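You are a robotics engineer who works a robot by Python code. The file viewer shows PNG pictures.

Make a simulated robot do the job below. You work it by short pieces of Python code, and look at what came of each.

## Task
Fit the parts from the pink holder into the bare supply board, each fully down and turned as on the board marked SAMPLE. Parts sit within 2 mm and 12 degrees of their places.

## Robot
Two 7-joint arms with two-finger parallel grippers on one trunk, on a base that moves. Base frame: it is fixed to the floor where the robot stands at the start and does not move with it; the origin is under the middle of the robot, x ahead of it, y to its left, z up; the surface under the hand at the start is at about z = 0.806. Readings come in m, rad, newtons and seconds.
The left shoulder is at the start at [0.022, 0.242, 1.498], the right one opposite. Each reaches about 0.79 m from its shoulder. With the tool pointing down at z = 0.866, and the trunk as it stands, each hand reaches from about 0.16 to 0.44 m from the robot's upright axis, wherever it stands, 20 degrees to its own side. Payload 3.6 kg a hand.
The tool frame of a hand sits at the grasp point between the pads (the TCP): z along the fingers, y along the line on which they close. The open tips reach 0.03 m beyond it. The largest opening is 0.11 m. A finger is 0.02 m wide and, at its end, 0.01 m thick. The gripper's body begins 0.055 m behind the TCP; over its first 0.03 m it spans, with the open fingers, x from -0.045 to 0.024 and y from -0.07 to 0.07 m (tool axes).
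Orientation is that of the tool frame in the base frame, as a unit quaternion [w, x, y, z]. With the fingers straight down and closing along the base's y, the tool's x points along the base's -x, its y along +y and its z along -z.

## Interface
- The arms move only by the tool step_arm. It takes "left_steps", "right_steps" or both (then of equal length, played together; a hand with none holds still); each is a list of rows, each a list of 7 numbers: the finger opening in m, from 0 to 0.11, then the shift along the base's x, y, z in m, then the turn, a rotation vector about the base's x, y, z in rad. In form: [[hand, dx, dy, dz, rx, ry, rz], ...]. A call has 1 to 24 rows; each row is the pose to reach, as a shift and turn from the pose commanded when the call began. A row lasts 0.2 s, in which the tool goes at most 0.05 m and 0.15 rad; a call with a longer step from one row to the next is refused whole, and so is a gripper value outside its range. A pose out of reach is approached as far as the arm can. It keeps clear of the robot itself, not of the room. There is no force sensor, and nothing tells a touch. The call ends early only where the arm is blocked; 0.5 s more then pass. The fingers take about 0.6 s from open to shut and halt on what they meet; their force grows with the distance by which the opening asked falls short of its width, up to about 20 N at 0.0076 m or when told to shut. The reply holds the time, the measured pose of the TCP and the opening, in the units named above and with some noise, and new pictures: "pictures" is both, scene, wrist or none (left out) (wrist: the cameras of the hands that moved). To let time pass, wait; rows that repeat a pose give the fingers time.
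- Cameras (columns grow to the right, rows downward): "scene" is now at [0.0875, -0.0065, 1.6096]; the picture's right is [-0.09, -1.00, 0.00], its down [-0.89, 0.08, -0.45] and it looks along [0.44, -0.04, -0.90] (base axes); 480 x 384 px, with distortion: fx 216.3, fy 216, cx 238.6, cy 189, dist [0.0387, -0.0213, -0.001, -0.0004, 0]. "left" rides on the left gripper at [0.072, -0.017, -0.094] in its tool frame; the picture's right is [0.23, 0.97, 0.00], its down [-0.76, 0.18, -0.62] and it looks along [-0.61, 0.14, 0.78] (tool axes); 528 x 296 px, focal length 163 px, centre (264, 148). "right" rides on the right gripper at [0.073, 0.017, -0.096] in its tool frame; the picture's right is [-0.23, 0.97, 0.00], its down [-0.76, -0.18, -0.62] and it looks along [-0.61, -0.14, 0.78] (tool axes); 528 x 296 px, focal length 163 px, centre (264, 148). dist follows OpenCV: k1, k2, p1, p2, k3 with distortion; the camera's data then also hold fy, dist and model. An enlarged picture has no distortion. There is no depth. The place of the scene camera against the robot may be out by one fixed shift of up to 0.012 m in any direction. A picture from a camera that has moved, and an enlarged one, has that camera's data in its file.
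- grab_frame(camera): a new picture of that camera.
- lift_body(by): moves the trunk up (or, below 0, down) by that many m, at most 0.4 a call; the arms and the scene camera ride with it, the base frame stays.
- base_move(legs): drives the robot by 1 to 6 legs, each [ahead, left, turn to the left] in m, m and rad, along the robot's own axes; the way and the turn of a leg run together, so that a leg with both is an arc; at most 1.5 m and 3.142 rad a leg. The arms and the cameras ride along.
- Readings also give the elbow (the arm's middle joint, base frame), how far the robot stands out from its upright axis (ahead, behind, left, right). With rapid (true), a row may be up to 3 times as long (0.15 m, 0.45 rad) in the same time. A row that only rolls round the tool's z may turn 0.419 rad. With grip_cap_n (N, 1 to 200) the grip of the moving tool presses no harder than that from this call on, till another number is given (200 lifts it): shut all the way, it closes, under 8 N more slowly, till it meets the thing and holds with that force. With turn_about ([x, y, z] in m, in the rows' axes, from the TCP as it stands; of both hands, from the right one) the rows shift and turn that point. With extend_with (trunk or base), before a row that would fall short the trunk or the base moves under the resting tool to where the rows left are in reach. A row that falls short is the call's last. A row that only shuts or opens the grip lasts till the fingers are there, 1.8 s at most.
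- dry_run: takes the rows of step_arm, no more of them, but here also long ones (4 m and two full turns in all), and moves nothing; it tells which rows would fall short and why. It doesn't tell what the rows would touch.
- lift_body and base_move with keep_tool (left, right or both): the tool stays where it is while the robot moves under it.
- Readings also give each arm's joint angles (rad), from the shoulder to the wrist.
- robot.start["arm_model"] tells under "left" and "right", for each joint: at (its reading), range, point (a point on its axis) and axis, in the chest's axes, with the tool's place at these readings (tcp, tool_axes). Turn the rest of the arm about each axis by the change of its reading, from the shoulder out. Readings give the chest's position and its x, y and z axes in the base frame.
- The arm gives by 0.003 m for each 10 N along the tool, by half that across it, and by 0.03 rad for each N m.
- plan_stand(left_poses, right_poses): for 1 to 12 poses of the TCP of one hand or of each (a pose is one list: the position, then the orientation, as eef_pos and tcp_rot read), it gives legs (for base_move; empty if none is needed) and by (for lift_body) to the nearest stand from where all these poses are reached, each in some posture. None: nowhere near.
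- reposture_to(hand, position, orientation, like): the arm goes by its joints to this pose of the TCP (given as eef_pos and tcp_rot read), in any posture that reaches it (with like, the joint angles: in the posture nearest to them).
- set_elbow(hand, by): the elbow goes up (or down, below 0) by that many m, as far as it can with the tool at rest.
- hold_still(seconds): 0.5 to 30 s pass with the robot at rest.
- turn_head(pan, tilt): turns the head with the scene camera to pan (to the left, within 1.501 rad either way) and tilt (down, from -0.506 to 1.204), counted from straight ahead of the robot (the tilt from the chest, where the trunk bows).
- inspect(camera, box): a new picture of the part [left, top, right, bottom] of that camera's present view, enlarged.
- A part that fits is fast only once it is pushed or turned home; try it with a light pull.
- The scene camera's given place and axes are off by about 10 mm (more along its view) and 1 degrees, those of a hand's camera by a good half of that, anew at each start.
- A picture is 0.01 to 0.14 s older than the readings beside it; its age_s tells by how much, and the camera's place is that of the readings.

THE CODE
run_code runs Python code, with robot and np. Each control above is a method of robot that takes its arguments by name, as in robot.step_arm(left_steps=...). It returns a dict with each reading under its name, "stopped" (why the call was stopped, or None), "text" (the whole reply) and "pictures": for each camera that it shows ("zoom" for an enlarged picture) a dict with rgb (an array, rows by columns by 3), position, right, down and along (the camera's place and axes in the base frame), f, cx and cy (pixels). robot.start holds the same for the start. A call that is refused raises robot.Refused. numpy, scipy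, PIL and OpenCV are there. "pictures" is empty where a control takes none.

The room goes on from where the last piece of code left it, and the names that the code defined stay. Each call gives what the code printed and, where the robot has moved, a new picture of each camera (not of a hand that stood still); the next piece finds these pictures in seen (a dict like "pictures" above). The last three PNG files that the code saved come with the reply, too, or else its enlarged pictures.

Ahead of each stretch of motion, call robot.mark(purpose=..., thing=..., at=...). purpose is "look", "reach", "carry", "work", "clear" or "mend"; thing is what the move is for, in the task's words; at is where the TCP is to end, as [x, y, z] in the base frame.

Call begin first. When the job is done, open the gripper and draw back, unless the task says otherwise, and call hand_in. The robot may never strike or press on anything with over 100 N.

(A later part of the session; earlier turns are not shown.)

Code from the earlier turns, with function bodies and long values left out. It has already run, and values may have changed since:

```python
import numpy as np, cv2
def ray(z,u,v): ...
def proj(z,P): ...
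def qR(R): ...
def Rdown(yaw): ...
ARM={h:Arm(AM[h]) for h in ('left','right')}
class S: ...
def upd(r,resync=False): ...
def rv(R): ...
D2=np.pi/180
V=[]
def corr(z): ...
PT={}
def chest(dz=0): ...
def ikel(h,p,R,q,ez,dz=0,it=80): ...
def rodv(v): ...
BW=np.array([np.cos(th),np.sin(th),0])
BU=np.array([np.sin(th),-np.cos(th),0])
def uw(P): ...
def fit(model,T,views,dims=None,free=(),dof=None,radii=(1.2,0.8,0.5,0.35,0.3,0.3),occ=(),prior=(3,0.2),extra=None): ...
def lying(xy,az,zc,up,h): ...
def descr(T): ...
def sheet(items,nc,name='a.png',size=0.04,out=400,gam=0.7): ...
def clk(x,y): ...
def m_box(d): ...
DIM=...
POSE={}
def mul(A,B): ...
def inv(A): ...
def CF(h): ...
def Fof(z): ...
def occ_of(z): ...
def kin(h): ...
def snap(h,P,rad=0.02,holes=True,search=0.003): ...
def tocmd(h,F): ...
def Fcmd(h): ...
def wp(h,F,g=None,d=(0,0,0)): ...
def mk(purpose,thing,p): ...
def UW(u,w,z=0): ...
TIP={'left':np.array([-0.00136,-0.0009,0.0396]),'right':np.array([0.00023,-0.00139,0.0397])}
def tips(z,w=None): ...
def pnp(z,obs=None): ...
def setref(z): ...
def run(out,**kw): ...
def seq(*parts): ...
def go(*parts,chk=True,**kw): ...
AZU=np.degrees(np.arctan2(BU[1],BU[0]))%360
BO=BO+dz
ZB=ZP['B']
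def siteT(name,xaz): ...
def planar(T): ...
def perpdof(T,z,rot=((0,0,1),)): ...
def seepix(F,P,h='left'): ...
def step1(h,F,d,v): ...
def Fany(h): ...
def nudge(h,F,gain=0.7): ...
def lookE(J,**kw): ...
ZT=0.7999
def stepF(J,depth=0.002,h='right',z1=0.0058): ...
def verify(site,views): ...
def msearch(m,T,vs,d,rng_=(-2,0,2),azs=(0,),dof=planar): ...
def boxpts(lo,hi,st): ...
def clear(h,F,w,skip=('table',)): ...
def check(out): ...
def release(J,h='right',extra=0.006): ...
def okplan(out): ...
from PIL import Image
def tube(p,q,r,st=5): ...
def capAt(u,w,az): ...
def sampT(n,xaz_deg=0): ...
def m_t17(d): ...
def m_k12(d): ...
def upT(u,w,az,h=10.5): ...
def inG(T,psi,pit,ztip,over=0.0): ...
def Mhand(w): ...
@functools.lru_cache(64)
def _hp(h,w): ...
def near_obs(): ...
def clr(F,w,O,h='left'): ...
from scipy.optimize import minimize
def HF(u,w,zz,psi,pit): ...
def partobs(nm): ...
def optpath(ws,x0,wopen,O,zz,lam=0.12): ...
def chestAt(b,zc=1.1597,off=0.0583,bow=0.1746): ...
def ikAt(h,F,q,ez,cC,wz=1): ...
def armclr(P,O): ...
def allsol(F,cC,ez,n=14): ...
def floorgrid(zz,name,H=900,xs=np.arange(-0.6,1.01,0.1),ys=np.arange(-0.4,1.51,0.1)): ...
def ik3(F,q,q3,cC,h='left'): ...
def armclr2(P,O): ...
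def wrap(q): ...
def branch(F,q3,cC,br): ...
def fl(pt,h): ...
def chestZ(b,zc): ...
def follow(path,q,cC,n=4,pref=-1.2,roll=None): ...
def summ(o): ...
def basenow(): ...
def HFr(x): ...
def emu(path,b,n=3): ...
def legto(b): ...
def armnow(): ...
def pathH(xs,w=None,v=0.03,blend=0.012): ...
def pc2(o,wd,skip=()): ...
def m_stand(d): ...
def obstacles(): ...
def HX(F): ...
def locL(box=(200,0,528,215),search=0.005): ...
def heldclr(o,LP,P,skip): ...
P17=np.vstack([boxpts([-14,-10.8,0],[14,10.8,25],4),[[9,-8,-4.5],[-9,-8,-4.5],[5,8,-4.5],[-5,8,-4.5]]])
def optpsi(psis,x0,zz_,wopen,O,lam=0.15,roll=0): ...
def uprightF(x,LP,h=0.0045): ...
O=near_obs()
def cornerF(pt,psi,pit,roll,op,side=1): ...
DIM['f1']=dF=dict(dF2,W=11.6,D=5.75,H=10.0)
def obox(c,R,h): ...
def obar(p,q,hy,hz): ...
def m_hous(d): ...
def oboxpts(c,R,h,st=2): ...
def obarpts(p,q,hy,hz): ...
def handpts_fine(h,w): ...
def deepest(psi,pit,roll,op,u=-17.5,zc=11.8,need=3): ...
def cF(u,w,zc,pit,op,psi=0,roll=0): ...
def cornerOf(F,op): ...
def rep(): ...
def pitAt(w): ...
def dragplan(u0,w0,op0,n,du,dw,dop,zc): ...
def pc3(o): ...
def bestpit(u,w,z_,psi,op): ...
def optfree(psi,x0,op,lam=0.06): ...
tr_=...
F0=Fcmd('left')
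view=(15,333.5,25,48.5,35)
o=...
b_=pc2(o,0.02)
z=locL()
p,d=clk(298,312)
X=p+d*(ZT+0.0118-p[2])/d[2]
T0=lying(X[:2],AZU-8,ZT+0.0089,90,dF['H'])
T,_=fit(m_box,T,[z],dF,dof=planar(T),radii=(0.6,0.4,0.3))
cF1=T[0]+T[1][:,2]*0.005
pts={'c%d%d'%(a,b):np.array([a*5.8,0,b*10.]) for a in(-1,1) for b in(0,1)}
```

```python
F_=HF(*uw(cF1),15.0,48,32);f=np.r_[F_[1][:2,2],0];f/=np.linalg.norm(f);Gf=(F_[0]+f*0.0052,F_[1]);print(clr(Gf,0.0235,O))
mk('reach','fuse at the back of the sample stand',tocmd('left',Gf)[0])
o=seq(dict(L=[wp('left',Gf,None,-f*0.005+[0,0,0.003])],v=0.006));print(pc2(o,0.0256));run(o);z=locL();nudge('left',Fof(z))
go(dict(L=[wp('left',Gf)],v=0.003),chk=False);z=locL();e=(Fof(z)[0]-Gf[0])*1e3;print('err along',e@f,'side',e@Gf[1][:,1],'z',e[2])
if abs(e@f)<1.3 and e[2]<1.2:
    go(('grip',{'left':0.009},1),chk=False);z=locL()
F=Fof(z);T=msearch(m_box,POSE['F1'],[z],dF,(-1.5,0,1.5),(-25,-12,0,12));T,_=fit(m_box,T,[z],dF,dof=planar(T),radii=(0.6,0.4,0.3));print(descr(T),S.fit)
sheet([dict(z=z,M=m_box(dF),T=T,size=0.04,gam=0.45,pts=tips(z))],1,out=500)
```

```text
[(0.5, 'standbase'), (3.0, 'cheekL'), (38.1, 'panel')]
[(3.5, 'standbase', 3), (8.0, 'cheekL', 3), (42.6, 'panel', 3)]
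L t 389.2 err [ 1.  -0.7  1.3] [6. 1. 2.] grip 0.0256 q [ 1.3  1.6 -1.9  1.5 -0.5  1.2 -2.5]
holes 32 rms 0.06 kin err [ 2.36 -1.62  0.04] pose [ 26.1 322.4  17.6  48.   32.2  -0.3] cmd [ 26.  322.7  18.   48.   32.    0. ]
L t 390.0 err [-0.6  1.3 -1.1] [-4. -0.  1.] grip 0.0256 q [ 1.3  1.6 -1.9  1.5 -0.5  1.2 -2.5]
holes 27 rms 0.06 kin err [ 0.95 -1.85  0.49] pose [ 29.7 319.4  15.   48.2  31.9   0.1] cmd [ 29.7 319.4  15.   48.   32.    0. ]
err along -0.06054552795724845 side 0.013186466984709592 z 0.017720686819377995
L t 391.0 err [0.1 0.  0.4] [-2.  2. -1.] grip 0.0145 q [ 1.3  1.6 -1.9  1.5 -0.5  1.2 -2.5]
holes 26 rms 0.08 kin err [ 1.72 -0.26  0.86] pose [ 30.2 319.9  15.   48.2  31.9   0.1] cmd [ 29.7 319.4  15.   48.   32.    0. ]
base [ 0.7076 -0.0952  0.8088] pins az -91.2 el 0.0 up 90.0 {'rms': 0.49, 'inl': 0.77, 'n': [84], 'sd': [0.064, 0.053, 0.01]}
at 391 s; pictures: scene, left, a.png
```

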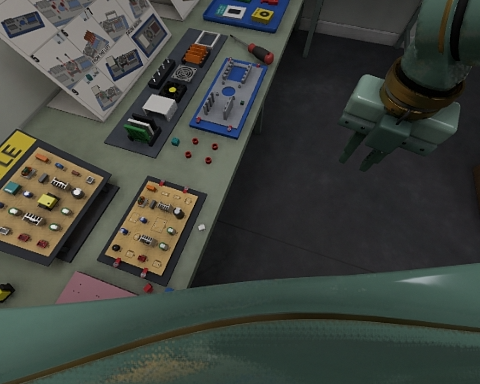

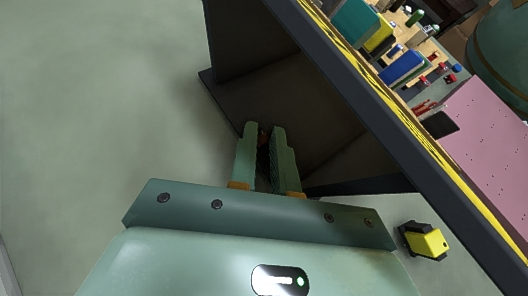

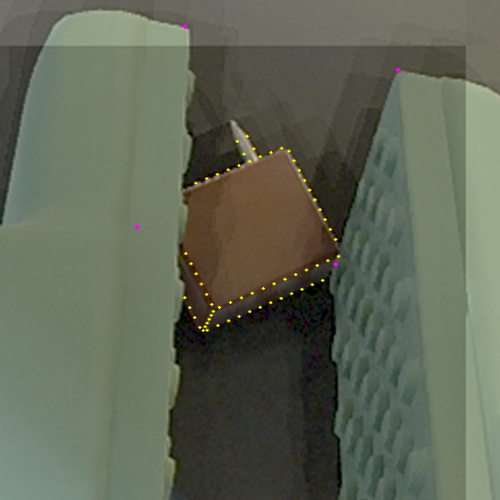

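```python
setref(z);LPf=mul(inv(Fof(z)),T);F0=Fcmd('left');Pf=np.vstack([boxpts([-5.8,-2.9,0],[5.8,2.9,10],3),[[3.8,0,-4.5],[-3.8,0,-4.5]]])
Fs=HF(-150,298,9.0,60,32)
xs=[(16,332.5,20,49,33),(4,348,22,58,32),(-12,378,22,71,30),(-100,372,22,72,31),(-145,315,20,62,32)]
o=seq(dict(L=[wp('left',F0,None,-f*0.002+[0,0,0.004])],v=0.004),dict(L=[wp('left',HF(*x)) for x in xs]+[wp('left',Fs,None,(0,0,0.006))],v=0.022,blend=0.008));b_=pc2(o,0.0145);h_=heldclr(o,LPf,Pf,());print(okplan(o),b_,h_,len(o['left'][0]))
tr=o['left'];print([clr((tr[0][i]+tr[1][i]@TIP['left'],tr[1][i]),0.0145,O)[1] for i in range(len(tr[0]))])
assert okplan(o)[0] and b_[1][0]>4
mk('carry','fuse out of the stand',tocmd('left',Fs)[0]);run(o);print(armnow())
z=snap('left',mul(Fs,LPf)[0]+[0,0,0.006],0.018,search=0.005);F=Fof(z);setref(z)
T0=mul(F,LPf);T,_=fit(m_box,T0,[z],dF,dof=perpdof(T0,z,np.eye(3)),radii=(1,0.7,0.5,0.3,0.3),prior=(1,0.1));print(descr(T),((T[0]-T0[0])*1e3).round(2),(T[0][2]-ZT)*1e3,S.fit)
sheet([dict(z=z,M=m_box(dF),T=T,size=0.035,gam=0.6)],1,out=400)
```

```text
(True, 'every row is in reach') [(2.5, 'standbase', 0), (4.0, 'cheekL', 0), (40.2, 'panel', 0)] (2.0, 'standbase', 0) 20
[(4.0, 'cheekL'), (5.0, 'cheekL'), (8.7, 'cheekL'), (13.8, 'wall'), (14.6, 'wall'), (17.3, 'wall'), (19.7, 'wall'), (21.1, 'wall'), (23.1, 'wall'), (25.3, 'wall'), (26.8, 'table'), (27.2, 'table'), (27.6, 'table'), (28.0, 'table'), (28.2, 'table'), (28.1, 'table'), (28.0, 'table'), (27.0, 'table'), (24.1, 'table'), (22.9, 'table')]
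Traceback (most recent call last):
  File "code229", line 6, in <module>
    assert okplan(o)[0] and b_[1][0]>4
           ^^^^^^^^^^^^^^^^^^^^^^^^^^^
AssertionError
at 391 s; pictures: scene
```

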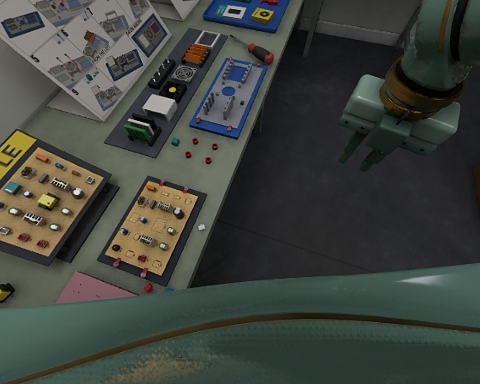

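```python
mk('carry','fuse out of the stand',tocmd('left',Fs)[0]);run(o);print(armnow())
z=snap('left',mul(Fs,LPf)[0]+[0,0,0.006],0.018,search=0.005);F=Fof(z);setref(z)
T0=mul(F,LPf);T,_=fit(m_box,T0,[z],dF,dof=perpdof(T0,z,np.eye(3)),radii=(1,0.7,0.5,0.3,0.3),prior=(1,0.1));print(descr(T),((T[0]-T0[0])*1e3).round(2),(T[0][2]-ZT)*1e3,S.fit,HX(F))
sheet([dict(z=z,M=m_box(dF),T=T,size=0.035,gam=0.6)],1,out=400)
```

```text
L t 395.3 err [0.  0.4 0.8] [ 0. -2. -0.] grip 0.0145 q [ 1.3  1.9 -2.2  1.6 -0.3  1.3 -2.9]
((100, 'wa'), array([0.594, 0.293, 1.179]))
left holes 47 rms 0.08 kin err [ 2.74 -0.83  0.99] [-0.9 -0.8  0.9]
base [0.6654 0.0833 0.809 ] pins az -78.9 el 1.8 up 93.2 [ 0.12  0.01 -0.04] 9.130453815297756 {'rms': 0.32, 'inl': 0.96, 'n': [94], 'sd': [0.056, 0.054, 0.015, 0.008, 0.018]} [-151.2  297.6   15.2   59.8   31.9    0.1]
at 395 s; pictures: scene, left, a.png
```

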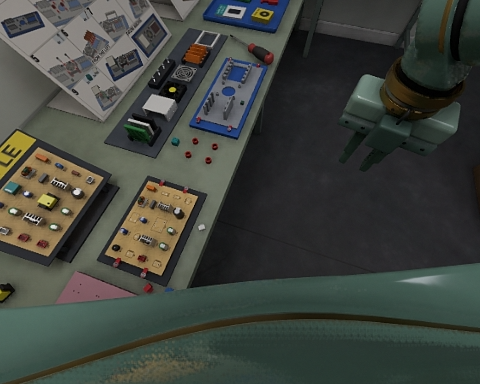

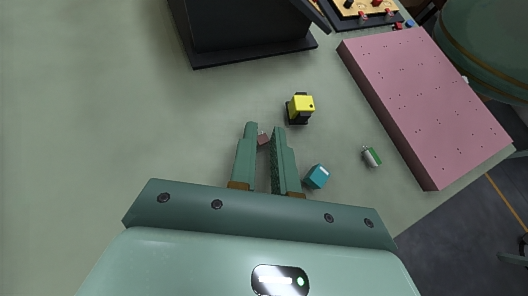

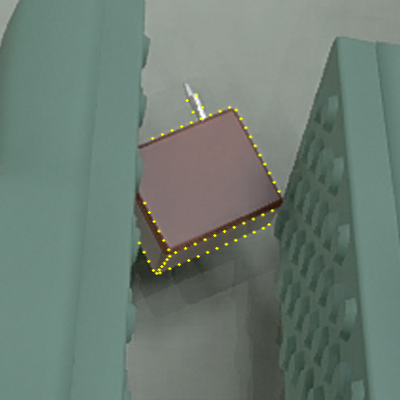

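```python
Fn=Fcmd('left');F1=(Fn[0]+[0,0,-0.0059],Fn[1]);back=-F1[1][:,2]
go(dict(L=[wp('left',F1)],v=0.003),('grip',{'left':0.026},1),chk=False)
Sup=HF(-150,335,125,66,36);mk('clear','fuse',tocmd('left',Sup)[0])
o=seq(dict(L=[wp('left',F1,None,back*0.012+[0,0,0.004]),wp('left',Sup,0.032)],v=0.035,blend=0.008));print(okplan(o),pc2(o,0.03));assert okplan(o)[0];run(o)
T0=lying((T[0]+T[1][:,2]*0.005)[:2],-78.9,ZT+0.0029,90,dF['H'])
z=snap('left',T0[0],0.02,search=0.005);setref(z)
T=msearch(m_box,T0,[z],dF,(-1.5,0,1.5));T,_=fit(m_box,T,[z],dF,dof=planar(T),radii=(0.6,0.4,0.3));POSE['F1']=T;print(descr(T),uw(T[0]),S.fit);S.loose=['T17','K12','grC','F1']
sheet([dict(z=z,M=m_box(dF),T=T,size=0.035,gam=0.6)],1,out=400)
leg=legto((0.125,-0.092,-0.099));print(leg,S.r['left_elbow'],np.round(S.r['left_joint angles'],2))
c,C=chest();P=[C@p_+c for p_ in ARM['left'].fk(np.array(S.r['left_joint angles']))[2]];print(P[5])
```

```text
L t 396.2 err [ 0.1 -0.7  0.3] [-0.  0.  0.] grip 0.0256 q [ 1.3  1.9 -2.2  1.6 -0.3  1.3 -2.9]
(True, 'every row is in reach') [(15.1, 'table', 0), (31.7, 'table', 0), (99, '', 0)]
L t 397.8 err [-0.7  0.6 -0.3] [2. 4. 6.] grip 0.0346 q [ 1.1  2.2 -1.8  1.7 -0.4  1.3 -2.6]
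left holes 61 rms 0.07 kin err [1.24 0.14 0.62] [-1.1 -1.7 -0.2]
base [0.6648 0.0827 0.8028] pins az -79.6 el -0.0 up 90.0 [-150.33846346  299.7196876 ] {'rms': 0.45, 'inl': 0.85, 'n': [134], 'sd': [0.073, 0.067, 0.012]}
[0.056537326691367296, -0.09386573216680244, 0.9450000000000001] [0.5447, 0.3076, 1.2495] [ 1.06  2.21 -1.77  1.74 -0.42  1.28 -2.57]
[0.75283929 0.25747982 1.05447913]
at 398 s; pictures: scene, left, a.png
```

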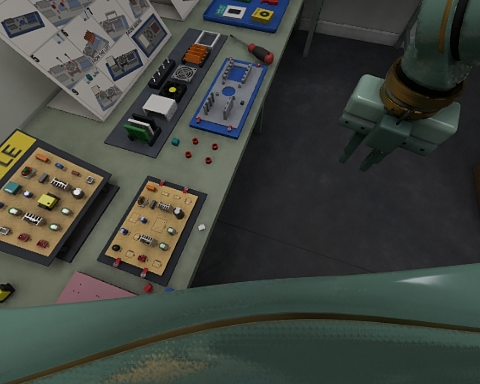

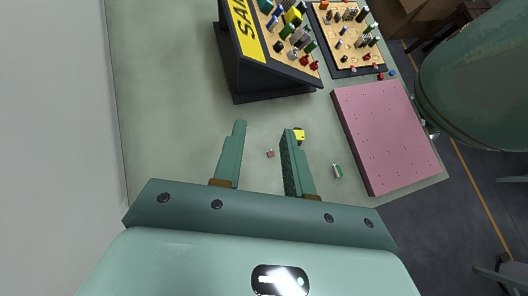

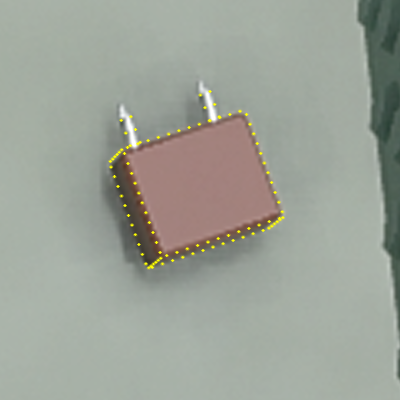

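```python
T17=POSE['T17'];mk('reach','transformer',T17[0]+[0,0,0.06])
r=robot.base_move(legs=[leg]);upd(r,True);S.ref={'left':None,'right':None};print(r['stopped'],r['robot x, y, heading'])
r=robot.lift_body(by=0.12);upd(r,True);print(r['stopped'],r['t'],r['chest position'],r['left_eef_pos'],r['right_eef_pos'],np.round(r['left_joint angles'],2),np.round(r['right_joint angles'],2))
a17=np.arctan2(T17[1][1,0],T17[1][0,0]);G=(T17[0]+[0,0,0.011],Rdown(a17-np.pi));print(np.degrees(a17)%360)
pre=(G[0]+[-0.02,0.05,0.12],G[1]);pp_=pre[0]-pre[1]@TIP['left']
c,C=chest();A=ARM['left'];qn=np.array(S.r['left_joint angles'])
qA,e,el=ikel('left',pp_,pre[1],np.array([0.6,0.6,-0.7,1.6,1.4,-2.1,0.0]),1.08);print(qA.round(2),e,el)
for t in np.linspace(0,1,9):
    pp,RR,P,_=A.fk(qn+(qA-qn)*t);F=(C@pp+c+C@RR@TIP['left'],C@RR);print(round(t,2),F[0].round(2),(C@P[5]+c).round(2),[v[0] for v in clear('left',F,0.034,()).values()])
```

```text
None [0.127, -0.0904, -0.097]
None 402.5 [0.1569, -0.0924, 1.2747] [0.3862, 0.4352, 1.0628] [0.4468, -0.3236, 1.0984] [ 1.06  2.15 -1.73  1.73 -0.5   1.24 -2.41] [ 1.72  0.95 -1.59  2.32  2.25 -1.92 -0.56]
258.96229391120187
[ 0.73  0.65 -0.67  1.82  1.85 -2.44 -0.01] 1.8580484782473386e-15 [0.38928607 0.30329871 1.08      ]
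0.0 [0.4  0.42 1.04] [0.29 0.56 1.17] [(310.8, 'table'), (375.0, 'table'), (442.5, 'wall')]
0.12 [0.52 0.41 1.04] [0.38 0.52 1.16] [(289.2, 'table'), (323.7, 'wall'), (343.6, 'wall')]
0.25 [0.63 0.4  1.03] [0.45 0.47 1.14] [(204.1, 'wall'), (251.2, 'wall'), (265.6, 'wall')]
0.38 [0.69 0.38 1.02] [0.5  0.41 1.13] [(149.7, 'wall'), (211.2, 'wall'), (215.4, 'wall')]
0.5 [0.72 0.34 0.99] [0.54 0.34 1.12] [(119.0, 'wall'), (170.8, 'wall'), (190.1, 'wall')]
0.62 [0.71 0.29 0.95] [0.57 0.28 1.12] [(124.5, 'wall'), (155.7, 'wall'), (194.0, 'wall')]
0.75 [0.68 0.23 0.93] [0.59 0.21 1.13] [(115.8, 'table'), (168.5, 'wall'), (217.4, 'wall')]
0.88 [0.63 0.16 0.92] [0.59 0.16 1.14] [(101.1, 'K12'), (157.0, 'panel'), (244.7, 'wall')]
1.0 [0.6  0.12 0.94] [0.6  0.12 1.16] [(109.2, 'T17'), (135.3, 'panel'), (240.3, 'panel')]
at 402 s; pictures: scene, right, left
```

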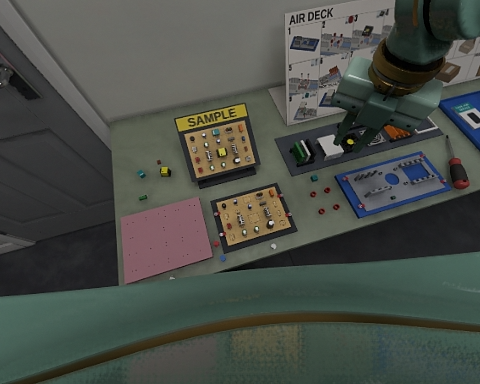

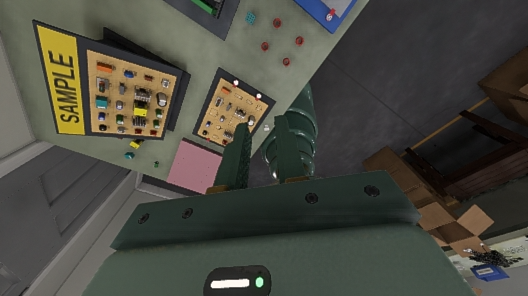

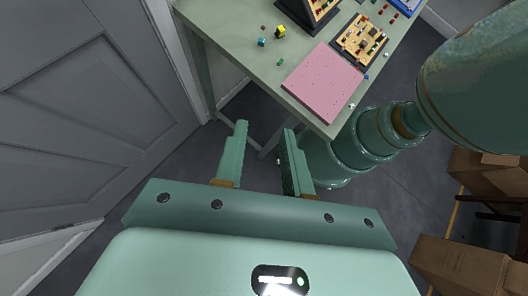

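```python
gs=kin('scene');p,d=ray(gs,12,82);t=(0.52-(p-BO)@BW)/(d@BW);print('door handle plate',(p+d*t).round(2))
mk('reach','transformer',tocmd('left',G)[0])
r=robot.reposture_to(hand='left',position=[float(a) for a in pp_],orientation=[float(a) for a in qR(pre[1])],like=[float(a) for a in qA]);upd(r,True);S.ref={'left':None,'right':None}
print(r['stopped'],r['t'],np.round(r['left_joint angles'],2),r['left_elbow'],r['left_eef_pos'])
z=snap('left',T17[0]+[0,0,0.01],0.03,search=0.008);setref(z);zr=snap('right',siteT('T17',AZU)[0],0.02,search=0.008);setref(zr)
zs=snap('scene',T17[0]+[0,0,0.01],0.03,search=0.008);print('scene',zs['nh'],((zs['position']-zs['kin'][0])*1e3).round(2))
Ts=siteT('T17',AZU)
for p,az in [((0.47,-0.31,0.87),350),((0.45,-0.33,0.87),350),((0.44,-0.33,0.87),335),((0.46,-0.34,0.87),355),((0.43,-0.34,0.87),200)]:
    W=(np.array(p),Rdown(az*D2));print(p,az,seepix(W,Ts[0]+[0,0,0.01],'right'),seepix(W,siteT('K12',AZU)[0]+[0,0,0.01],'right'),uw(mul(W,CF('right'))[0]).round(0))
handpts=handpts_fine
for nm,az,zt_,w_ in (('T17',96.4,0.011,0.027),('K12',6.4,0.0055,0.025),('K12',186.4,0.0055,0.025)):
    print(nm,az,clear('left',(siteT(nm,AZU)[0]+[0,0,zt_],Rdown(az*D2)),w_,('table','board','fixture')))
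```

```text
door handle plate [0.85 0.4  1.  ]
None 406.8 [ 0.77  0.68 -0.74  1.81  1.84 -2.36 -0.04] [0.3935, 0.3078, 1.0902] [0.5977, 0.1144, 0.9658]
left holes 48 rms 0.07 kin err [-0.44 -2.06  1.26] [-0.  -1.7 -1.7]
right holes 51 rms 0.06 kin err [ 0.15 -0.55  1.88] [-2.1 -0.1 -0.2]
scene 62 [-0.02 -0.45  1.16]
(0.47, -0.31, 0.87) 350 (array([189., 166.]), 0.276) (array([156., 140.]), 0.262) [259. 132.]
(0.45, -0.33, 0.87) 350 (array([170., 161.]), 0.281) (array([133., 133.]), 0.273) [277. 110.]
(0.44, -0.33, 0.87) 335 (array([188., 173.]), 0.287) (array([151., 154.]), 0.284) [292.  87.]
(0.46, -0.34, 0.87) 355 (array([160., 161.]), 0.288) (array([125., 132.]), 0.277) [282. 122.]
(0.43, -0.34, 0.87) 200 (array([405., 120.]), 0.263) (array([384., 156.]), 0.29) [243. -61.]
T17 96.4 {'fingers': [(3.2, 'C15'), (3.5, 'C11')], 'body': [(70.0, 'C20')], 'camera': [(119.6, 'Q18')]}
K12 6.4 {'fingers': [(2.5, 'L13'), (5.5, 'C10')], 'body': [(65.5, 'L13')], 'camera': [(67.9, 'S_T17')]}
K12 186.4 {'fingers': [(2.5, 'L13'), (5.5, 'C10')], 'body': [(56.7, 'S_C20')], 'camera': [(106.0, 'C20')]}
at 407 s; pictures: scene, left, 4931_zoom.png, 4932_zoom.png, 4933_zoom.png
```

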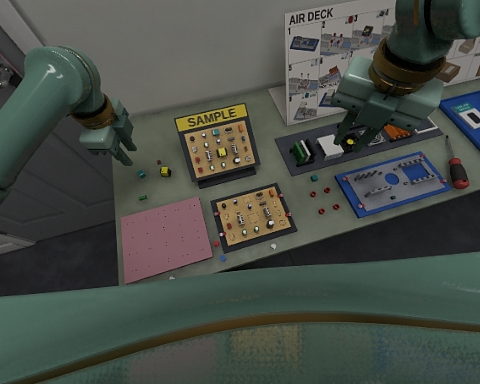

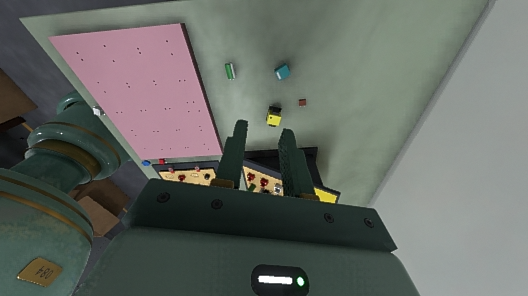

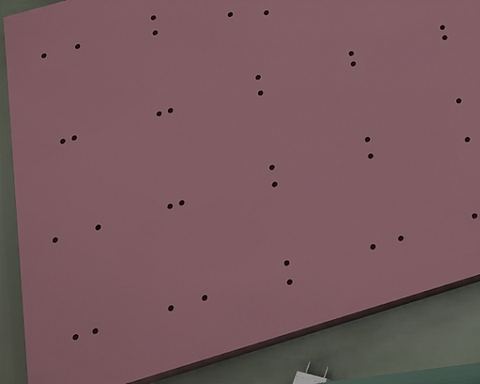

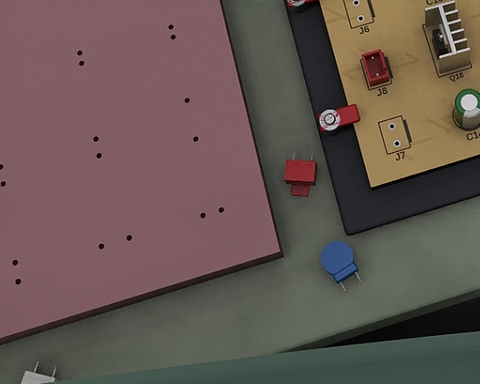

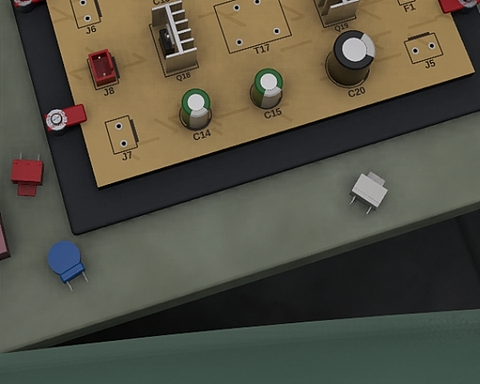

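```python
d17=DIM['t17'];z['occ']=z['occ']
T,_=fit(m_t17,POSE['T17'],[z,zs],d17,dof=planar(POSE['T17']),radii=(0.8,0.5,0.3,0.3));print(((T[0]-POSE['T17'][0])*1e3).round(2),S.fit['inl']);POSE['T17']=T
J=dict(name='transformer',m=m_t17,d=d17,T=T,site='T17',xaz=AZU,size=0.055,top=23)
def topL(T,ang,zt_): 
    x=T[1]@[np.cos(ang*D2),np.sin(ang*D2),0];return T[0]+[0,0,zt_*1e-3],Rdown(np.arctan2(x[1],x[0]))
G=topL(T,180,11);OBS=(np.array([0.46,-0.33,0.87]),Rdown(352*D2));S.ignore={'T17'}
mk('reach',J['name'],tocmd('left',G)[0])
go(dict(L=[wp('left',G,0.031,(0,0,0.05)),wp('left',G,0.031,(0,0,0.017))],R=[wp('right',OBS,0.024)]))
z=snap('left',T[0]+[0,0,0.01],0.028);setref(z);print('F-G',((Fof(z)[0]-G[0])*1e3).round(2))
zs=snap('scene',T[0]+[0,0,0.01],0.028);zs['occ']=[occ_of(z)]
T2,d2=fit(m_t17,T,[z,zs],d17,free=('yw','yd','H','ch','cd','H0'),dof=planar(T),radii=(0.8,0.5,0.3,0.3));print(((T2[0]-T[0])*1e3).round(2),{k:round(v,2) for k,v in d2.items()},S.fit['inl'])
sheet([dict(z=v,M=m_t17(d2),T=T2,cen=T2[0]+[0,0,0.01],size=0.055,pts=tips(z)) for v in (z,zs)],2,out=500)
```

```text
[-0.17 -0.19  0.  ] 0.77
L t 408.7 err [-0.6  0.9  0.3] [-2.  6.  2.] grip 0.0323 q [ 0.7  0.4 -0.7  1.5  1.4 -2.1 -0.3]
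R t 408.7 err [-0.6 -0.8 -2.2] [ 4. -1.  2.] grip 0.0236 q [ 1.1  0.9 -1.6  2.1  1.5 -1.6 -1.4]
left holes 30 rms 0.07 kin err [-0.67 -1.61  0.12] [ 0.2 -1.  -1.2]
F-G [ 0.33 -0.08 16.63]
[ 0.11 -0.23  0.  ] {'W': 28.16, 'D': 22.02, 'H0': 3.08, 'yw': 8.71, 'yd': 10.38, 'H': 21.78, 'cw': 14.01, 'cd': 5.95, 'ch': 20.17} 0.73
at 409 s; pictures: scene, right, left, a.png
```

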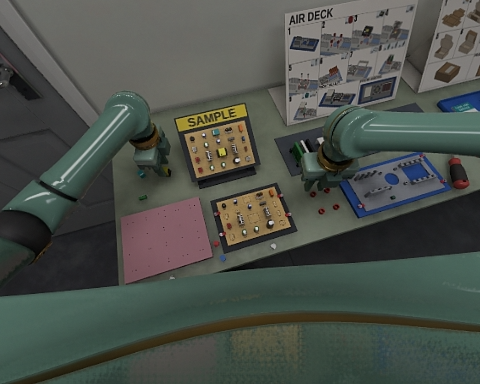

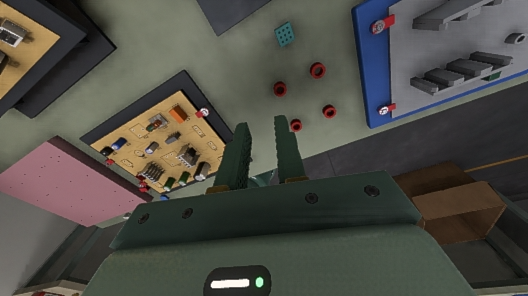

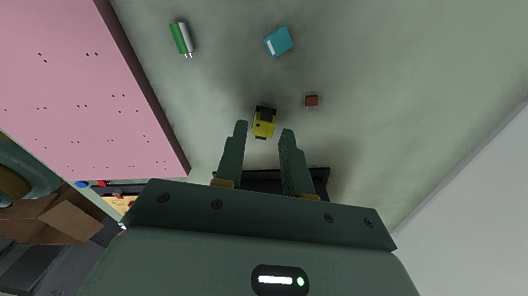

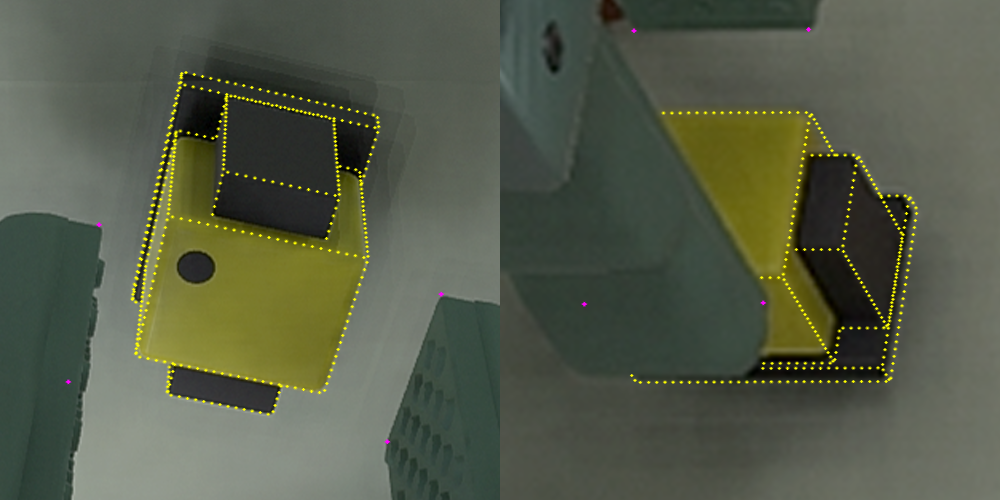

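```python
_m17=m_t17
def m_t17(d):
    M=_m17(d);M[1]['w']=0.25;return M
d17=DIM['t17']=dict(d2,H=22.3,ch=20.4,H0=3.5,yw=8.65);J.update(m=m_t17,d=d17,T=T2)
def topgrab(J,ang,zt_,mid=0.008,close=0.0):
    T=J['T'];G=topL(T,ang,zt_);mk('reach',J['name'],tocmd('left',G)[0])
    if mid:
        step1('left',G,(0,0,mid),0.01);F=Fany('left')
        if F is not None: print('  mid',((F[0]-G[0])*1e3).round(2));nudge('left',F)
    go(dict(L=[wp('left',G)],v=0.005),('grip',{'left':close},1))
    z=snap('left',T[0]+[0,0,0.008],0.024);setref(z);F=Fof(z);print('F-G',((F[0]-G[0])*1e3).round(2))
    y=F[1][:,1];T0=(T[0]-y*((T[0]-F[0])@y),T[1]);T1,_=fit(J['m'],T0,[z],J['d'],dof=planar(T0),radii=(0.8,0.5,0.3,0.3));S.RP=mul(inv(F),T1);print('LP',(S.RP[0]*1e3).round(2),S.fit['inl'],S.fit['n']);J['zB']=z;J['TB']=T1
topgrab(J,180,11,mid=0)
Ts=J['Ts']=siteT('T17',AZU);GL=mul(Ts,inv(S.RP));F0=Fcmd('left');print(np.degrees(np.arctan2(GL[1][1,0],GL[1][0,0])))
o=seq(dict(L=[wp('left',F0,None,(0,0,0.06)),wp('left',(np.array([0.49,0.0,0.90]),GL[1])),wp('left',GL,None,(0,0,0.06)),wp('left',GL,None,(0,0,0.035))]),dict(L=[wp('left',GL,None,(0,0,0.013))],v=0.012))
S.loose=['K12','grC','F1'];print(okplan(o),pc2(o,0.0205),heldclr(o,S.RP,P17,()));check(o)
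mk('carry','transformer to T17',tocmd('left',GL)[0]);run(o)
T=lookE(J,hand='left',other='right',tilts=(-0.04,0,0.04),sigt=0.03)
```

```text
L t 410.6 err [ 0.5 -0.4 -0.9] [2. 2. 3.] grip 0.0199 q [ 0.6  0.4 -0.7  1.5  1.3 -2.  -0.4]
left holes 25 rms 0.07 kin err [ 0.57 -0.94  0.06] [ 1.   1.5 -0.8]
F-G [-0.6   0.38  0.58]
LP [ 0.46  0.17 11.58] 0.67 [253]
96.28417789840942
(True, 'every row is in reach') [(7.8, 'C15', 13), (32.7, 'panel', 0), (99, '', 0)] (8.5, 'board', 13)
L t 413.9 err [-1.4  0.  -0.6] [-0. -6. -2.] grip 0.0199 q [ 0.6  0.  -1.2  1.7  1.4 -2.3  0.8]
left holes 13 rms 0.05 kin err [-0.43 -1.55  0.28] [ 0.6  0.6 -1.1]
right holes 41 rms 0.06 kin err [ 0.38 -0.91 -0.24] [-1.3 -0.1  1. ]
fit 0.47 0.81 [248, 233] moved [-0.02  0.23  0.42] [-18.  -3.   4.] best [(369, -0.5, -18), (356, -0.7, -2), (349, -0.4, -23), (339, -0.5, -17), (331, -0.4, -34)]
site err mm [-0.31 -0.4  12.74] rot mrad [  3. -18.   5.] RP [ 0.69  0.17 11.16]
at 414 s; pictures: scene, left, a.png
```

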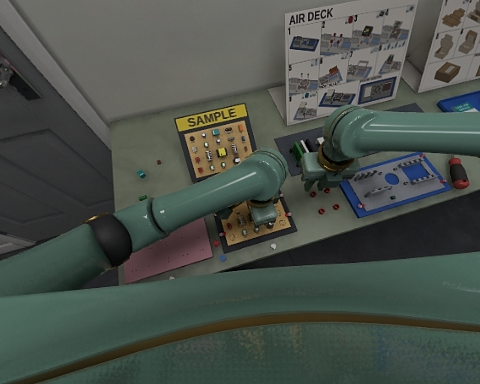

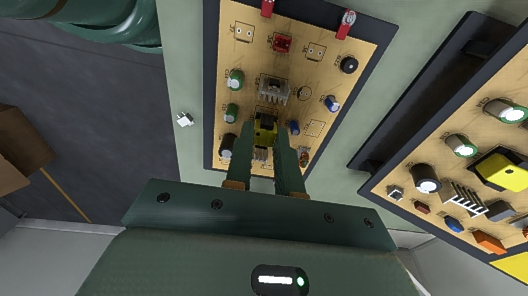

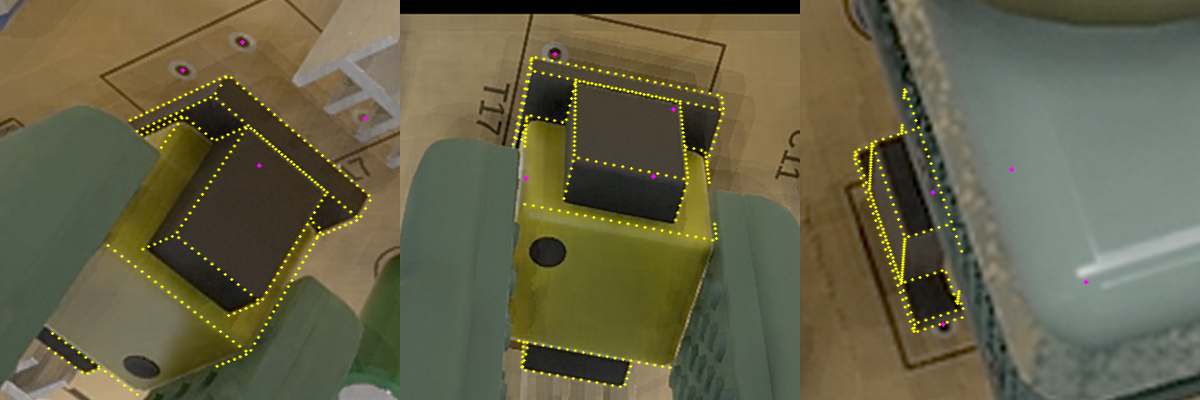

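```python
RP0=mul(inv(Fof(J['zB'])),J['TB']);S.RP=((S.RP[0]+RP0[0])/2,rodv(0.3*rv(S.RP[1]@RP0[1].T))@RP0[1])
print(stepF(J,h='left'))
vs=[snap(c,Ts[0]+[0,0,0.008],0.026) for c in ('left','right')];Tn=mul(Fof(vs[0]),S.RP)
for v in vs: v['occ']=[occ_of(vs[0]),occ_of(vs[1])]+S.others
sheet([dict(z=v,M=J['m'](J['d']),T=Tn,cen=Tn[0]+[0,0,0.006],size=0.05,gam=0.5) for v in vs],2,out=500)
```

```text
site err mm [0.12 0.11 6.22] rot mrad [ 2. -5.  2.]
    site err mm [0.27 0.04 1.73] rot mrad [ 4.  4. -6.]
    site err mm [ 0.53 -0.26  0.27] rot mrad [ 3.  3. -8.]
lag [-0.23 -0.72  2.26]
True
left holes 12 rms 0.02 kin err [-0.11 -1.71  0.99] [-1.1  0.  -1.1]
right holes 38 rms 0.08 kin err [ 0.36 -0.91 -0.15] [-1.3 -0.3  0.9]
at 416 s; pictures: scene, left, a.png
```

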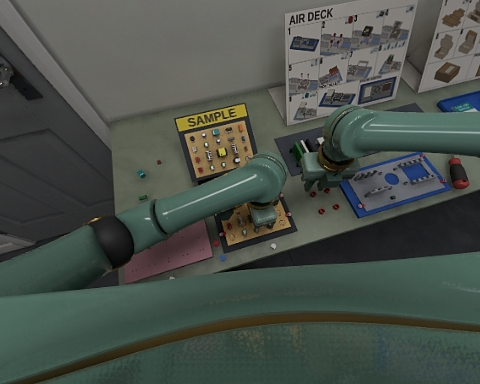

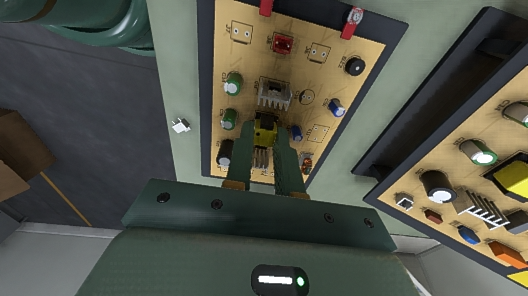

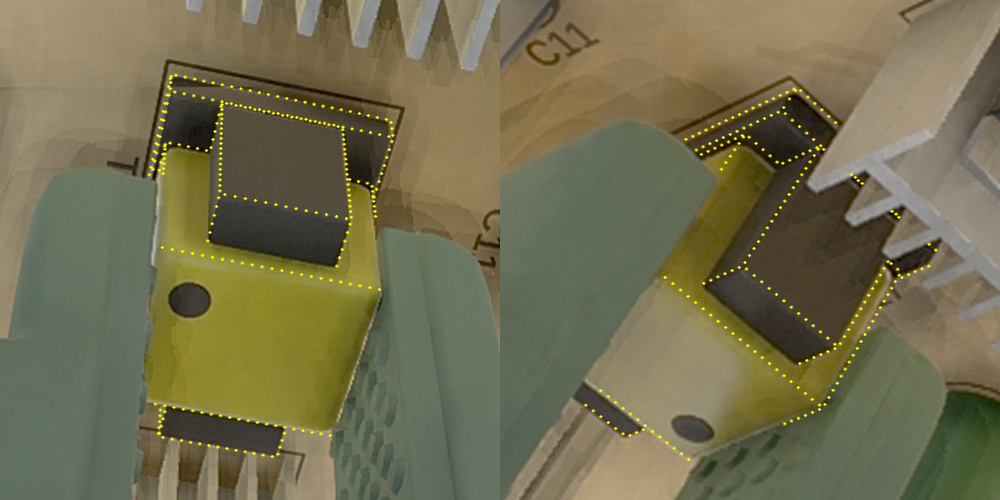

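```python
SC=8.;U0,U1,W0_,W1_=-20,164,-22,110
def rectify(v,box=(U0,U1,W0_,W1_)):
    u=np.arange(box[0],box[1],1/SC)+0.5/SC;w=np.arange(box[2],box[3],1/SC)+0.5/SC;uu,ww=np.meshgrid(u,w)
    X=BO+uu[...,None]*1e-3*BU+ww[...,None]*1e-3*BW;X[...,2]=ZB;uv=proj(v,X.reshape(-1,3)).reshape(*uu.shape,2).astype(np.float32)-0.5
    dep=((X-v['position'])@v['along']);uv[dep<0.02]=-10
    g=cv2.remap(v['rgb'][...,:2].astype(np.float32).mean(2),uv[...,0],uv[...,1],cv2.INTER_LINEAR,borderValue=0);return g
def linemap(g):
    g=cv2.GaussianBlur(g,(0,0),0.9);bg=cv2.morphologyEx(g,cv2.MORPH_CLOSE,cv2.getStructuringElement(cv2.MORPH_ELLIPSE,(11,11)));return np.clip((bg-g)/(bg+10),0,0.6)
cand=[]
for i,v in enumerate(V):
    nb=sum(1 for n in v.get('obs',{}) if n[0]!='h' and n in PT)
    if nb>=24: cand.append((v['f']/np.linalg.norm(v['position']-UW(70,45,0))/1e3,nb,i,v['cam'],v.get('t')))
cand.sort(reverse=True);print(len(cand),[(round(a,1),b,c_,d_,e_) for a,b,c_,d_,e_ in cand[:25]])
maps=[]
for a,nb,i,cam,t in cand[:40]:
    v=V[i];c_=corr(v);c_['obs']={n:x for n,x in v['obs'].items() if n in PT};o_=pnp(c_)
    if o_['rms']<0.15: g=rectify(o_);m_=linemap(g);m_[cv2.erode((g>25).astype(np.uint8),np.ones((15,15),np.uint8))==0]=np.nan;maps.append(m_)
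import warnings
with warnings.catch_warnings():
    warnings.simplefilter('ignore');REF=np.nan_to_num(np.nanmedian(np.array(maps),0)).astype(np.float32)
print(len(maps));Image.fromarray((255-REF[::-1]*420).clip(0,255).astype(np.uint8)).save('a.png')
```

```text
96 [(7.0, 27, 53, 'left', 75.4), (6.8, 31, 60, 'right', 88.8), (6.8, 27, 26, 'right', 34.8), (6.7, 27, 28, 'right', 35.6), (6.7, 27, 32, 'right', 37.7), (6.7, 24, 116, 'right', 191.5), (6.7, 27, 36, 'right', 46.7), (6.7, 27, 34, 'right', 38.8), (6.7, 27, 30, 'right', 36.1), (6.5, 28, 24, 'right', 33.9), (6.4, 34, 57, 'right', 85.8), (6.2, 29, 22, 'right', 33.1), (6.0, 24, 95, 'right', 147.4), (5.9, 29, 50, 'left', 73.1), (5.7, 32, 64, 'right', 90.2), (5.6, 28, 82, 'right', 122.9), (5.6, 26, 79, 'right', 122.9), (5.5, 24, 71, 'right', 102.7), (5.4, 25, 98, 'right', 151.2), (5.3, 25, 68, 'right', 100.3), (5.1, 30, 85, 'right', 126.8), (5.1, 31, 14, 'left', 18.8), (5.1, 30, 13, 'left', 18.8), (4.9, 29, 38, 'left', 51.6), (4.9, 25, 72, 'right', 104.3)]
40
at 416 s; pictures: a.png
```

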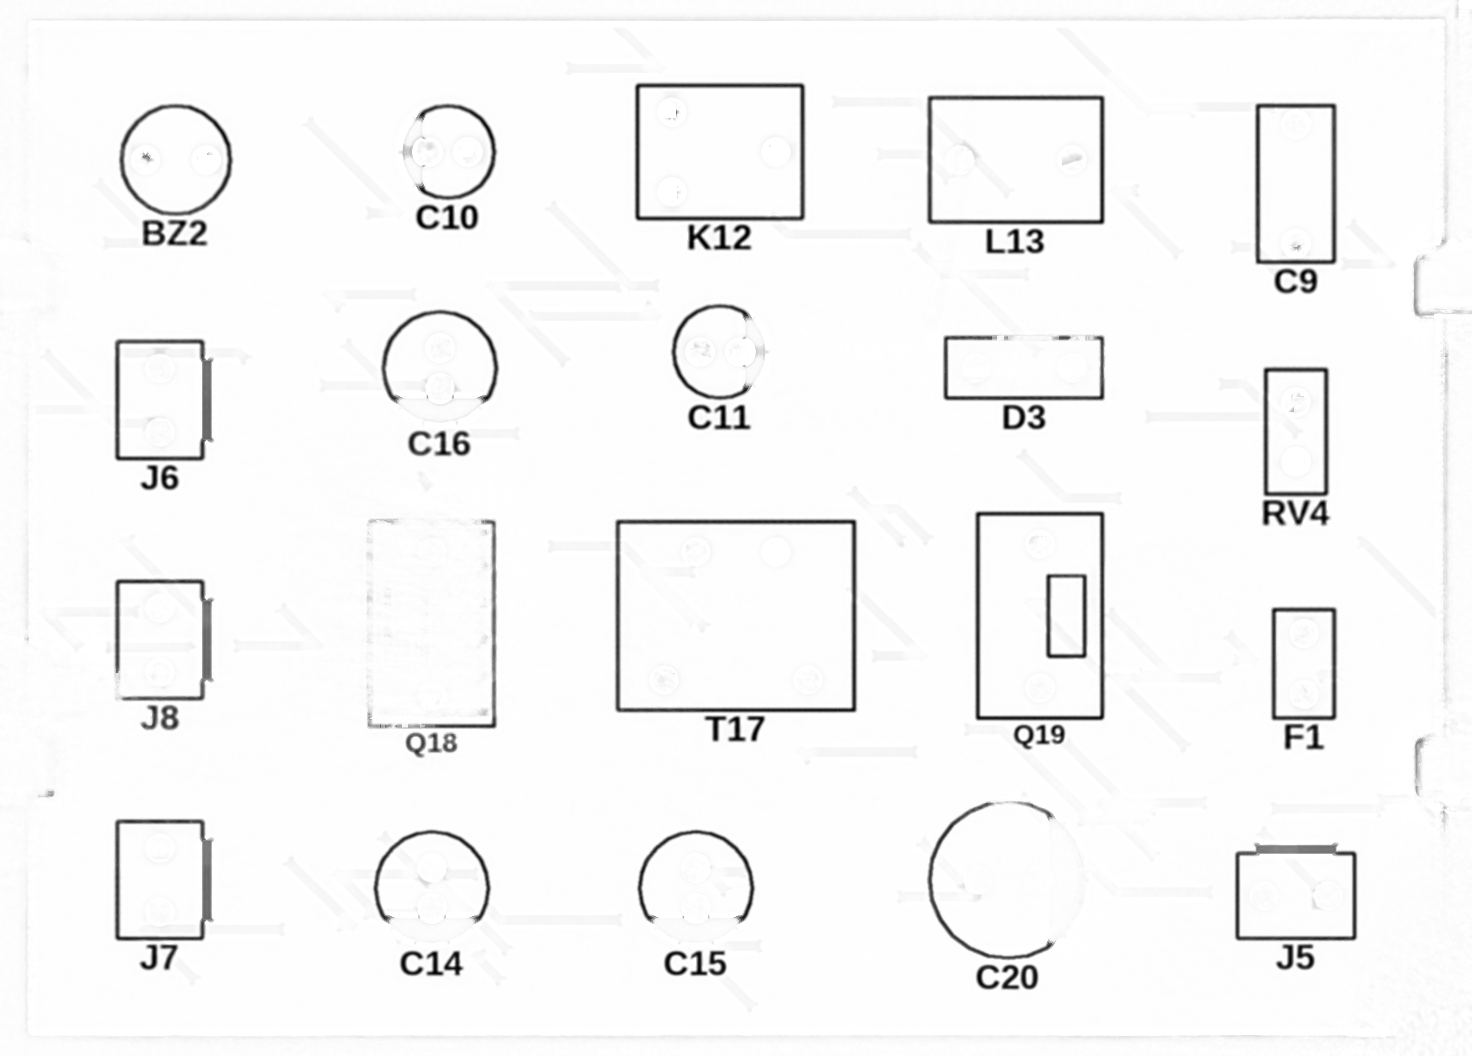

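```python
import re,glob
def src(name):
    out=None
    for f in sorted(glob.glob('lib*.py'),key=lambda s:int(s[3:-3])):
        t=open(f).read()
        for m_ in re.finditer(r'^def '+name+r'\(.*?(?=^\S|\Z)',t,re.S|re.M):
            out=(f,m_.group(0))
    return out
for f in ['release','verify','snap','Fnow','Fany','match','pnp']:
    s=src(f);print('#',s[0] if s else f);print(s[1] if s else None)
```

```text
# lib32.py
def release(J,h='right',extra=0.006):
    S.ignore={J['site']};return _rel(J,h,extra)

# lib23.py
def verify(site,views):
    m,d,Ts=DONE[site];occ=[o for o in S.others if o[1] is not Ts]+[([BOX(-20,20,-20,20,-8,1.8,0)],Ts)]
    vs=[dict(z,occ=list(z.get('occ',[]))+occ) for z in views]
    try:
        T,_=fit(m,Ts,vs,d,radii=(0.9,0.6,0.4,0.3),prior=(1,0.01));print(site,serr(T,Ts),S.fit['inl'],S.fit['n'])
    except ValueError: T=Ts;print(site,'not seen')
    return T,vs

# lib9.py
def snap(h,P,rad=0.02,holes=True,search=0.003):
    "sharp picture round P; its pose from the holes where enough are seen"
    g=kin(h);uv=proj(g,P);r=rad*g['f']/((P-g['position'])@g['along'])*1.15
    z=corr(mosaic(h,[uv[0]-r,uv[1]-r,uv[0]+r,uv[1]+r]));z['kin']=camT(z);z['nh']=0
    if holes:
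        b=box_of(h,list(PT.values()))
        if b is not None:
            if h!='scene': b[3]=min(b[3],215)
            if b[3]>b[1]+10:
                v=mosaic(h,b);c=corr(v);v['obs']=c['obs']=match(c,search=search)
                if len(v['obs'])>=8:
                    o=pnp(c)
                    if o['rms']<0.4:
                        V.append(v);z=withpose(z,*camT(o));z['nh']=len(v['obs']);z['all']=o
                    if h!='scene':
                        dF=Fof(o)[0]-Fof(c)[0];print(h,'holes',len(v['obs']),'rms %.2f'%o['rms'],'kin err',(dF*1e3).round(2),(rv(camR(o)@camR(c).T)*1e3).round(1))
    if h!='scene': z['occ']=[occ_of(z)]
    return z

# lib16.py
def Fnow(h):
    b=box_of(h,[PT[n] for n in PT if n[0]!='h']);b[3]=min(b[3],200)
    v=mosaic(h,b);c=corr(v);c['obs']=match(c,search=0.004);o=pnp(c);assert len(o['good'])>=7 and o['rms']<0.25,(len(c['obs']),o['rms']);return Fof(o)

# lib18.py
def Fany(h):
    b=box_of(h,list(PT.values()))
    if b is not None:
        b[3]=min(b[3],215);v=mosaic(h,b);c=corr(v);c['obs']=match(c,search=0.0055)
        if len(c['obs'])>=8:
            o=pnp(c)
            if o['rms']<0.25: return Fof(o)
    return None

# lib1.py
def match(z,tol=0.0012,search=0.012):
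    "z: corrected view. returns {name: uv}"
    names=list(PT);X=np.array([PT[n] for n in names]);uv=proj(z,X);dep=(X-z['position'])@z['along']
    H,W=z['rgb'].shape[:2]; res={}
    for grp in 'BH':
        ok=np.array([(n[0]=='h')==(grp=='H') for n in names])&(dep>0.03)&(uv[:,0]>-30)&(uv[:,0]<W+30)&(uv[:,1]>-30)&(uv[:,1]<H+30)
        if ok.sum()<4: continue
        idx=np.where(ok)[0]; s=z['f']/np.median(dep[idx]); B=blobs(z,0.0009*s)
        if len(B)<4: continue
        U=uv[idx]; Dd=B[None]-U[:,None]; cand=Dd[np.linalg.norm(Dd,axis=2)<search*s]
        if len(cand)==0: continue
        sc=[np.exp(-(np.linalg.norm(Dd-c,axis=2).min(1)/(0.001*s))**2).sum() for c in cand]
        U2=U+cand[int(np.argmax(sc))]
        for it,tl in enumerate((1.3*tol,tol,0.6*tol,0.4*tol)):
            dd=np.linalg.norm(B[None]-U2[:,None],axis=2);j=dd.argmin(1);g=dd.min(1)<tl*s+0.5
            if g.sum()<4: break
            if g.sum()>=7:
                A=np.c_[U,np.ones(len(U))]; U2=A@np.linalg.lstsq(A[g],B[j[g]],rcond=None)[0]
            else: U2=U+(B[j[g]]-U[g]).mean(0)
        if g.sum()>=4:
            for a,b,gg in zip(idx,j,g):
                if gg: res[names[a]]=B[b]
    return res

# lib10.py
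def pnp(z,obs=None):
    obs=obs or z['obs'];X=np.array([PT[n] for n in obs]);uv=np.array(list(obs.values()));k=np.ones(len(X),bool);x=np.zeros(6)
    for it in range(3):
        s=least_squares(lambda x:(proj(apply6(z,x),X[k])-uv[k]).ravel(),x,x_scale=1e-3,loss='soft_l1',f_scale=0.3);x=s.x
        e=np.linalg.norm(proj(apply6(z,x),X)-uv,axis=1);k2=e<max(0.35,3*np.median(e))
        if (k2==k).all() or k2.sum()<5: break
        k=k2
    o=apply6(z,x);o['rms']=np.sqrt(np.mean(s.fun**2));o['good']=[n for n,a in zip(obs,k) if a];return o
at 416 s; pictures: none, as the robot has not moved
```

```python
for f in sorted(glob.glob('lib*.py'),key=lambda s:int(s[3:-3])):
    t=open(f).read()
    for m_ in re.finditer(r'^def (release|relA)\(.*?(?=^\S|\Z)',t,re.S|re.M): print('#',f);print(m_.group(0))
parts,F=release(J,'left',0.005)
print(parts)
```

```text
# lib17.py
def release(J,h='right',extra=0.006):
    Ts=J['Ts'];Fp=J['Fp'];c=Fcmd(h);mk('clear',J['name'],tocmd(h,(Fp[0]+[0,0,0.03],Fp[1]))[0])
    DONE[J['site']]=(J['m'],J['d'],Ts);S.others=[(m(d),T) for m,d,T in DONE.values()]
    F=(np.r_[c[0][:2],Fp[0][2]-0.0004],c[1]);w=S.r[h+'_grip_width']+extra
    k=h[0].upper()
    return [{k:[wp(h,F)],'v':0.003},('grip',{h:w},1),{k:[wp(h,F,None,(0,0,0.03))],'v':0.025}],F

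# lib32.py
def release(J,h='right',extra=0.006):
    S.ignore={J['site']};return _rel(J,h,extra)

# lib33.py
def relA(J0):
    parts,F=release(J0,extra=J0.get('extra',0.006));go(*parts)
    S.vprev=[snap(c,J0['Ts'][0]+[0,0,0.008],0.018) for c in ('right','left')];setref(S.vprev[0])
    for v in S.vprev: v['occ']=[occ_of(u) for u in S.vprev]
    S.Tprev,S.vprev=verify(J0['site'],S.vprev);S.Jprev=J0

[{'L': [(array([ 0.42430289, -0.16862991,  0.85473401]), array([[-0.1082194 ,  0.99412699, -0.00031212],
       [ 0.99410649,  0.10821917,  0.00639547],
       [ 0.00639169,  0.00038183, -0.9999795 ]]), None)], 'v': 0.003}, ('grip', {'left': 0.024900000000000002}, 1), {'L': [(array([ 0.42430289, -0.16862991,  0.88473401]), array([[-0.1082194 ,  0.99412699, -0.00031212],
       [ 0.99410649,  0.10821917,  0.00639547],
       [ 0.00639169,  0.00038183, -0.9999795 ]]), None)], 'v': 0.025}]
at 416 s; pictures: none, as the robot has not moved
```

```python
go(*parts)
vs=[snap(c,J['Ts'][0]+[0,0,0.008],0.022) for c in ('left','right')]
setref(vs[0]);setref(vs[1])
for v in vs: v['occ']=[occ_of(u) for u in vs]
Tv,vs=verify('T17',vs)
JT17=J
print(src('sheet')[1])
```

```text
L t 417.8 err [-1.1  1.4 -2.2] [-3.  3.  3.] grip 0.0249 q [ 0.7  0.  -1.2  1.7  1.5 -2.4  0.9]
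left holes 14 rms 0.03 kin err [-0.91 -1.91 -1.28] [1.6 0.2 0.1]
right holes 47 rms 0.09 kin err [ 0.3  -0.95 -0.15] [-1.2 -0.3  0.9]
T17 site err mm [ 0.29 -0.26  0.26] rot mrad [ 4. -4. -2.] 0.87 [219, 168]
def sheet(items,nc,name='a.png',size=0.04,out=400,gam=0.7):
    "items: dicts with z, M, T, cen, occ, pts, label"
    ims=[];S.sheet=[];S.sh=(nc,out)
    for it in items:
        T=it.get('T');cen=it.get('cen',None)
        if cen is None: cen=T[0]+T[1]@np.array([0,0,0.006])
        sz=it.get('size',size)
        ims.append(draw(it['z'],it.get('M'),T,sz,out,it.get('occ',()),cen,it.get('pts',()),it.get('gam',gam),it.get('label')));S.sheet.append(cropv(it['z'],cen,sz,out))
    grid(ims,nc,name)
at 418 s; pictures: scene, left, 5101_zoom.png, 5102_zoom.png, 5103_zoom.png
```

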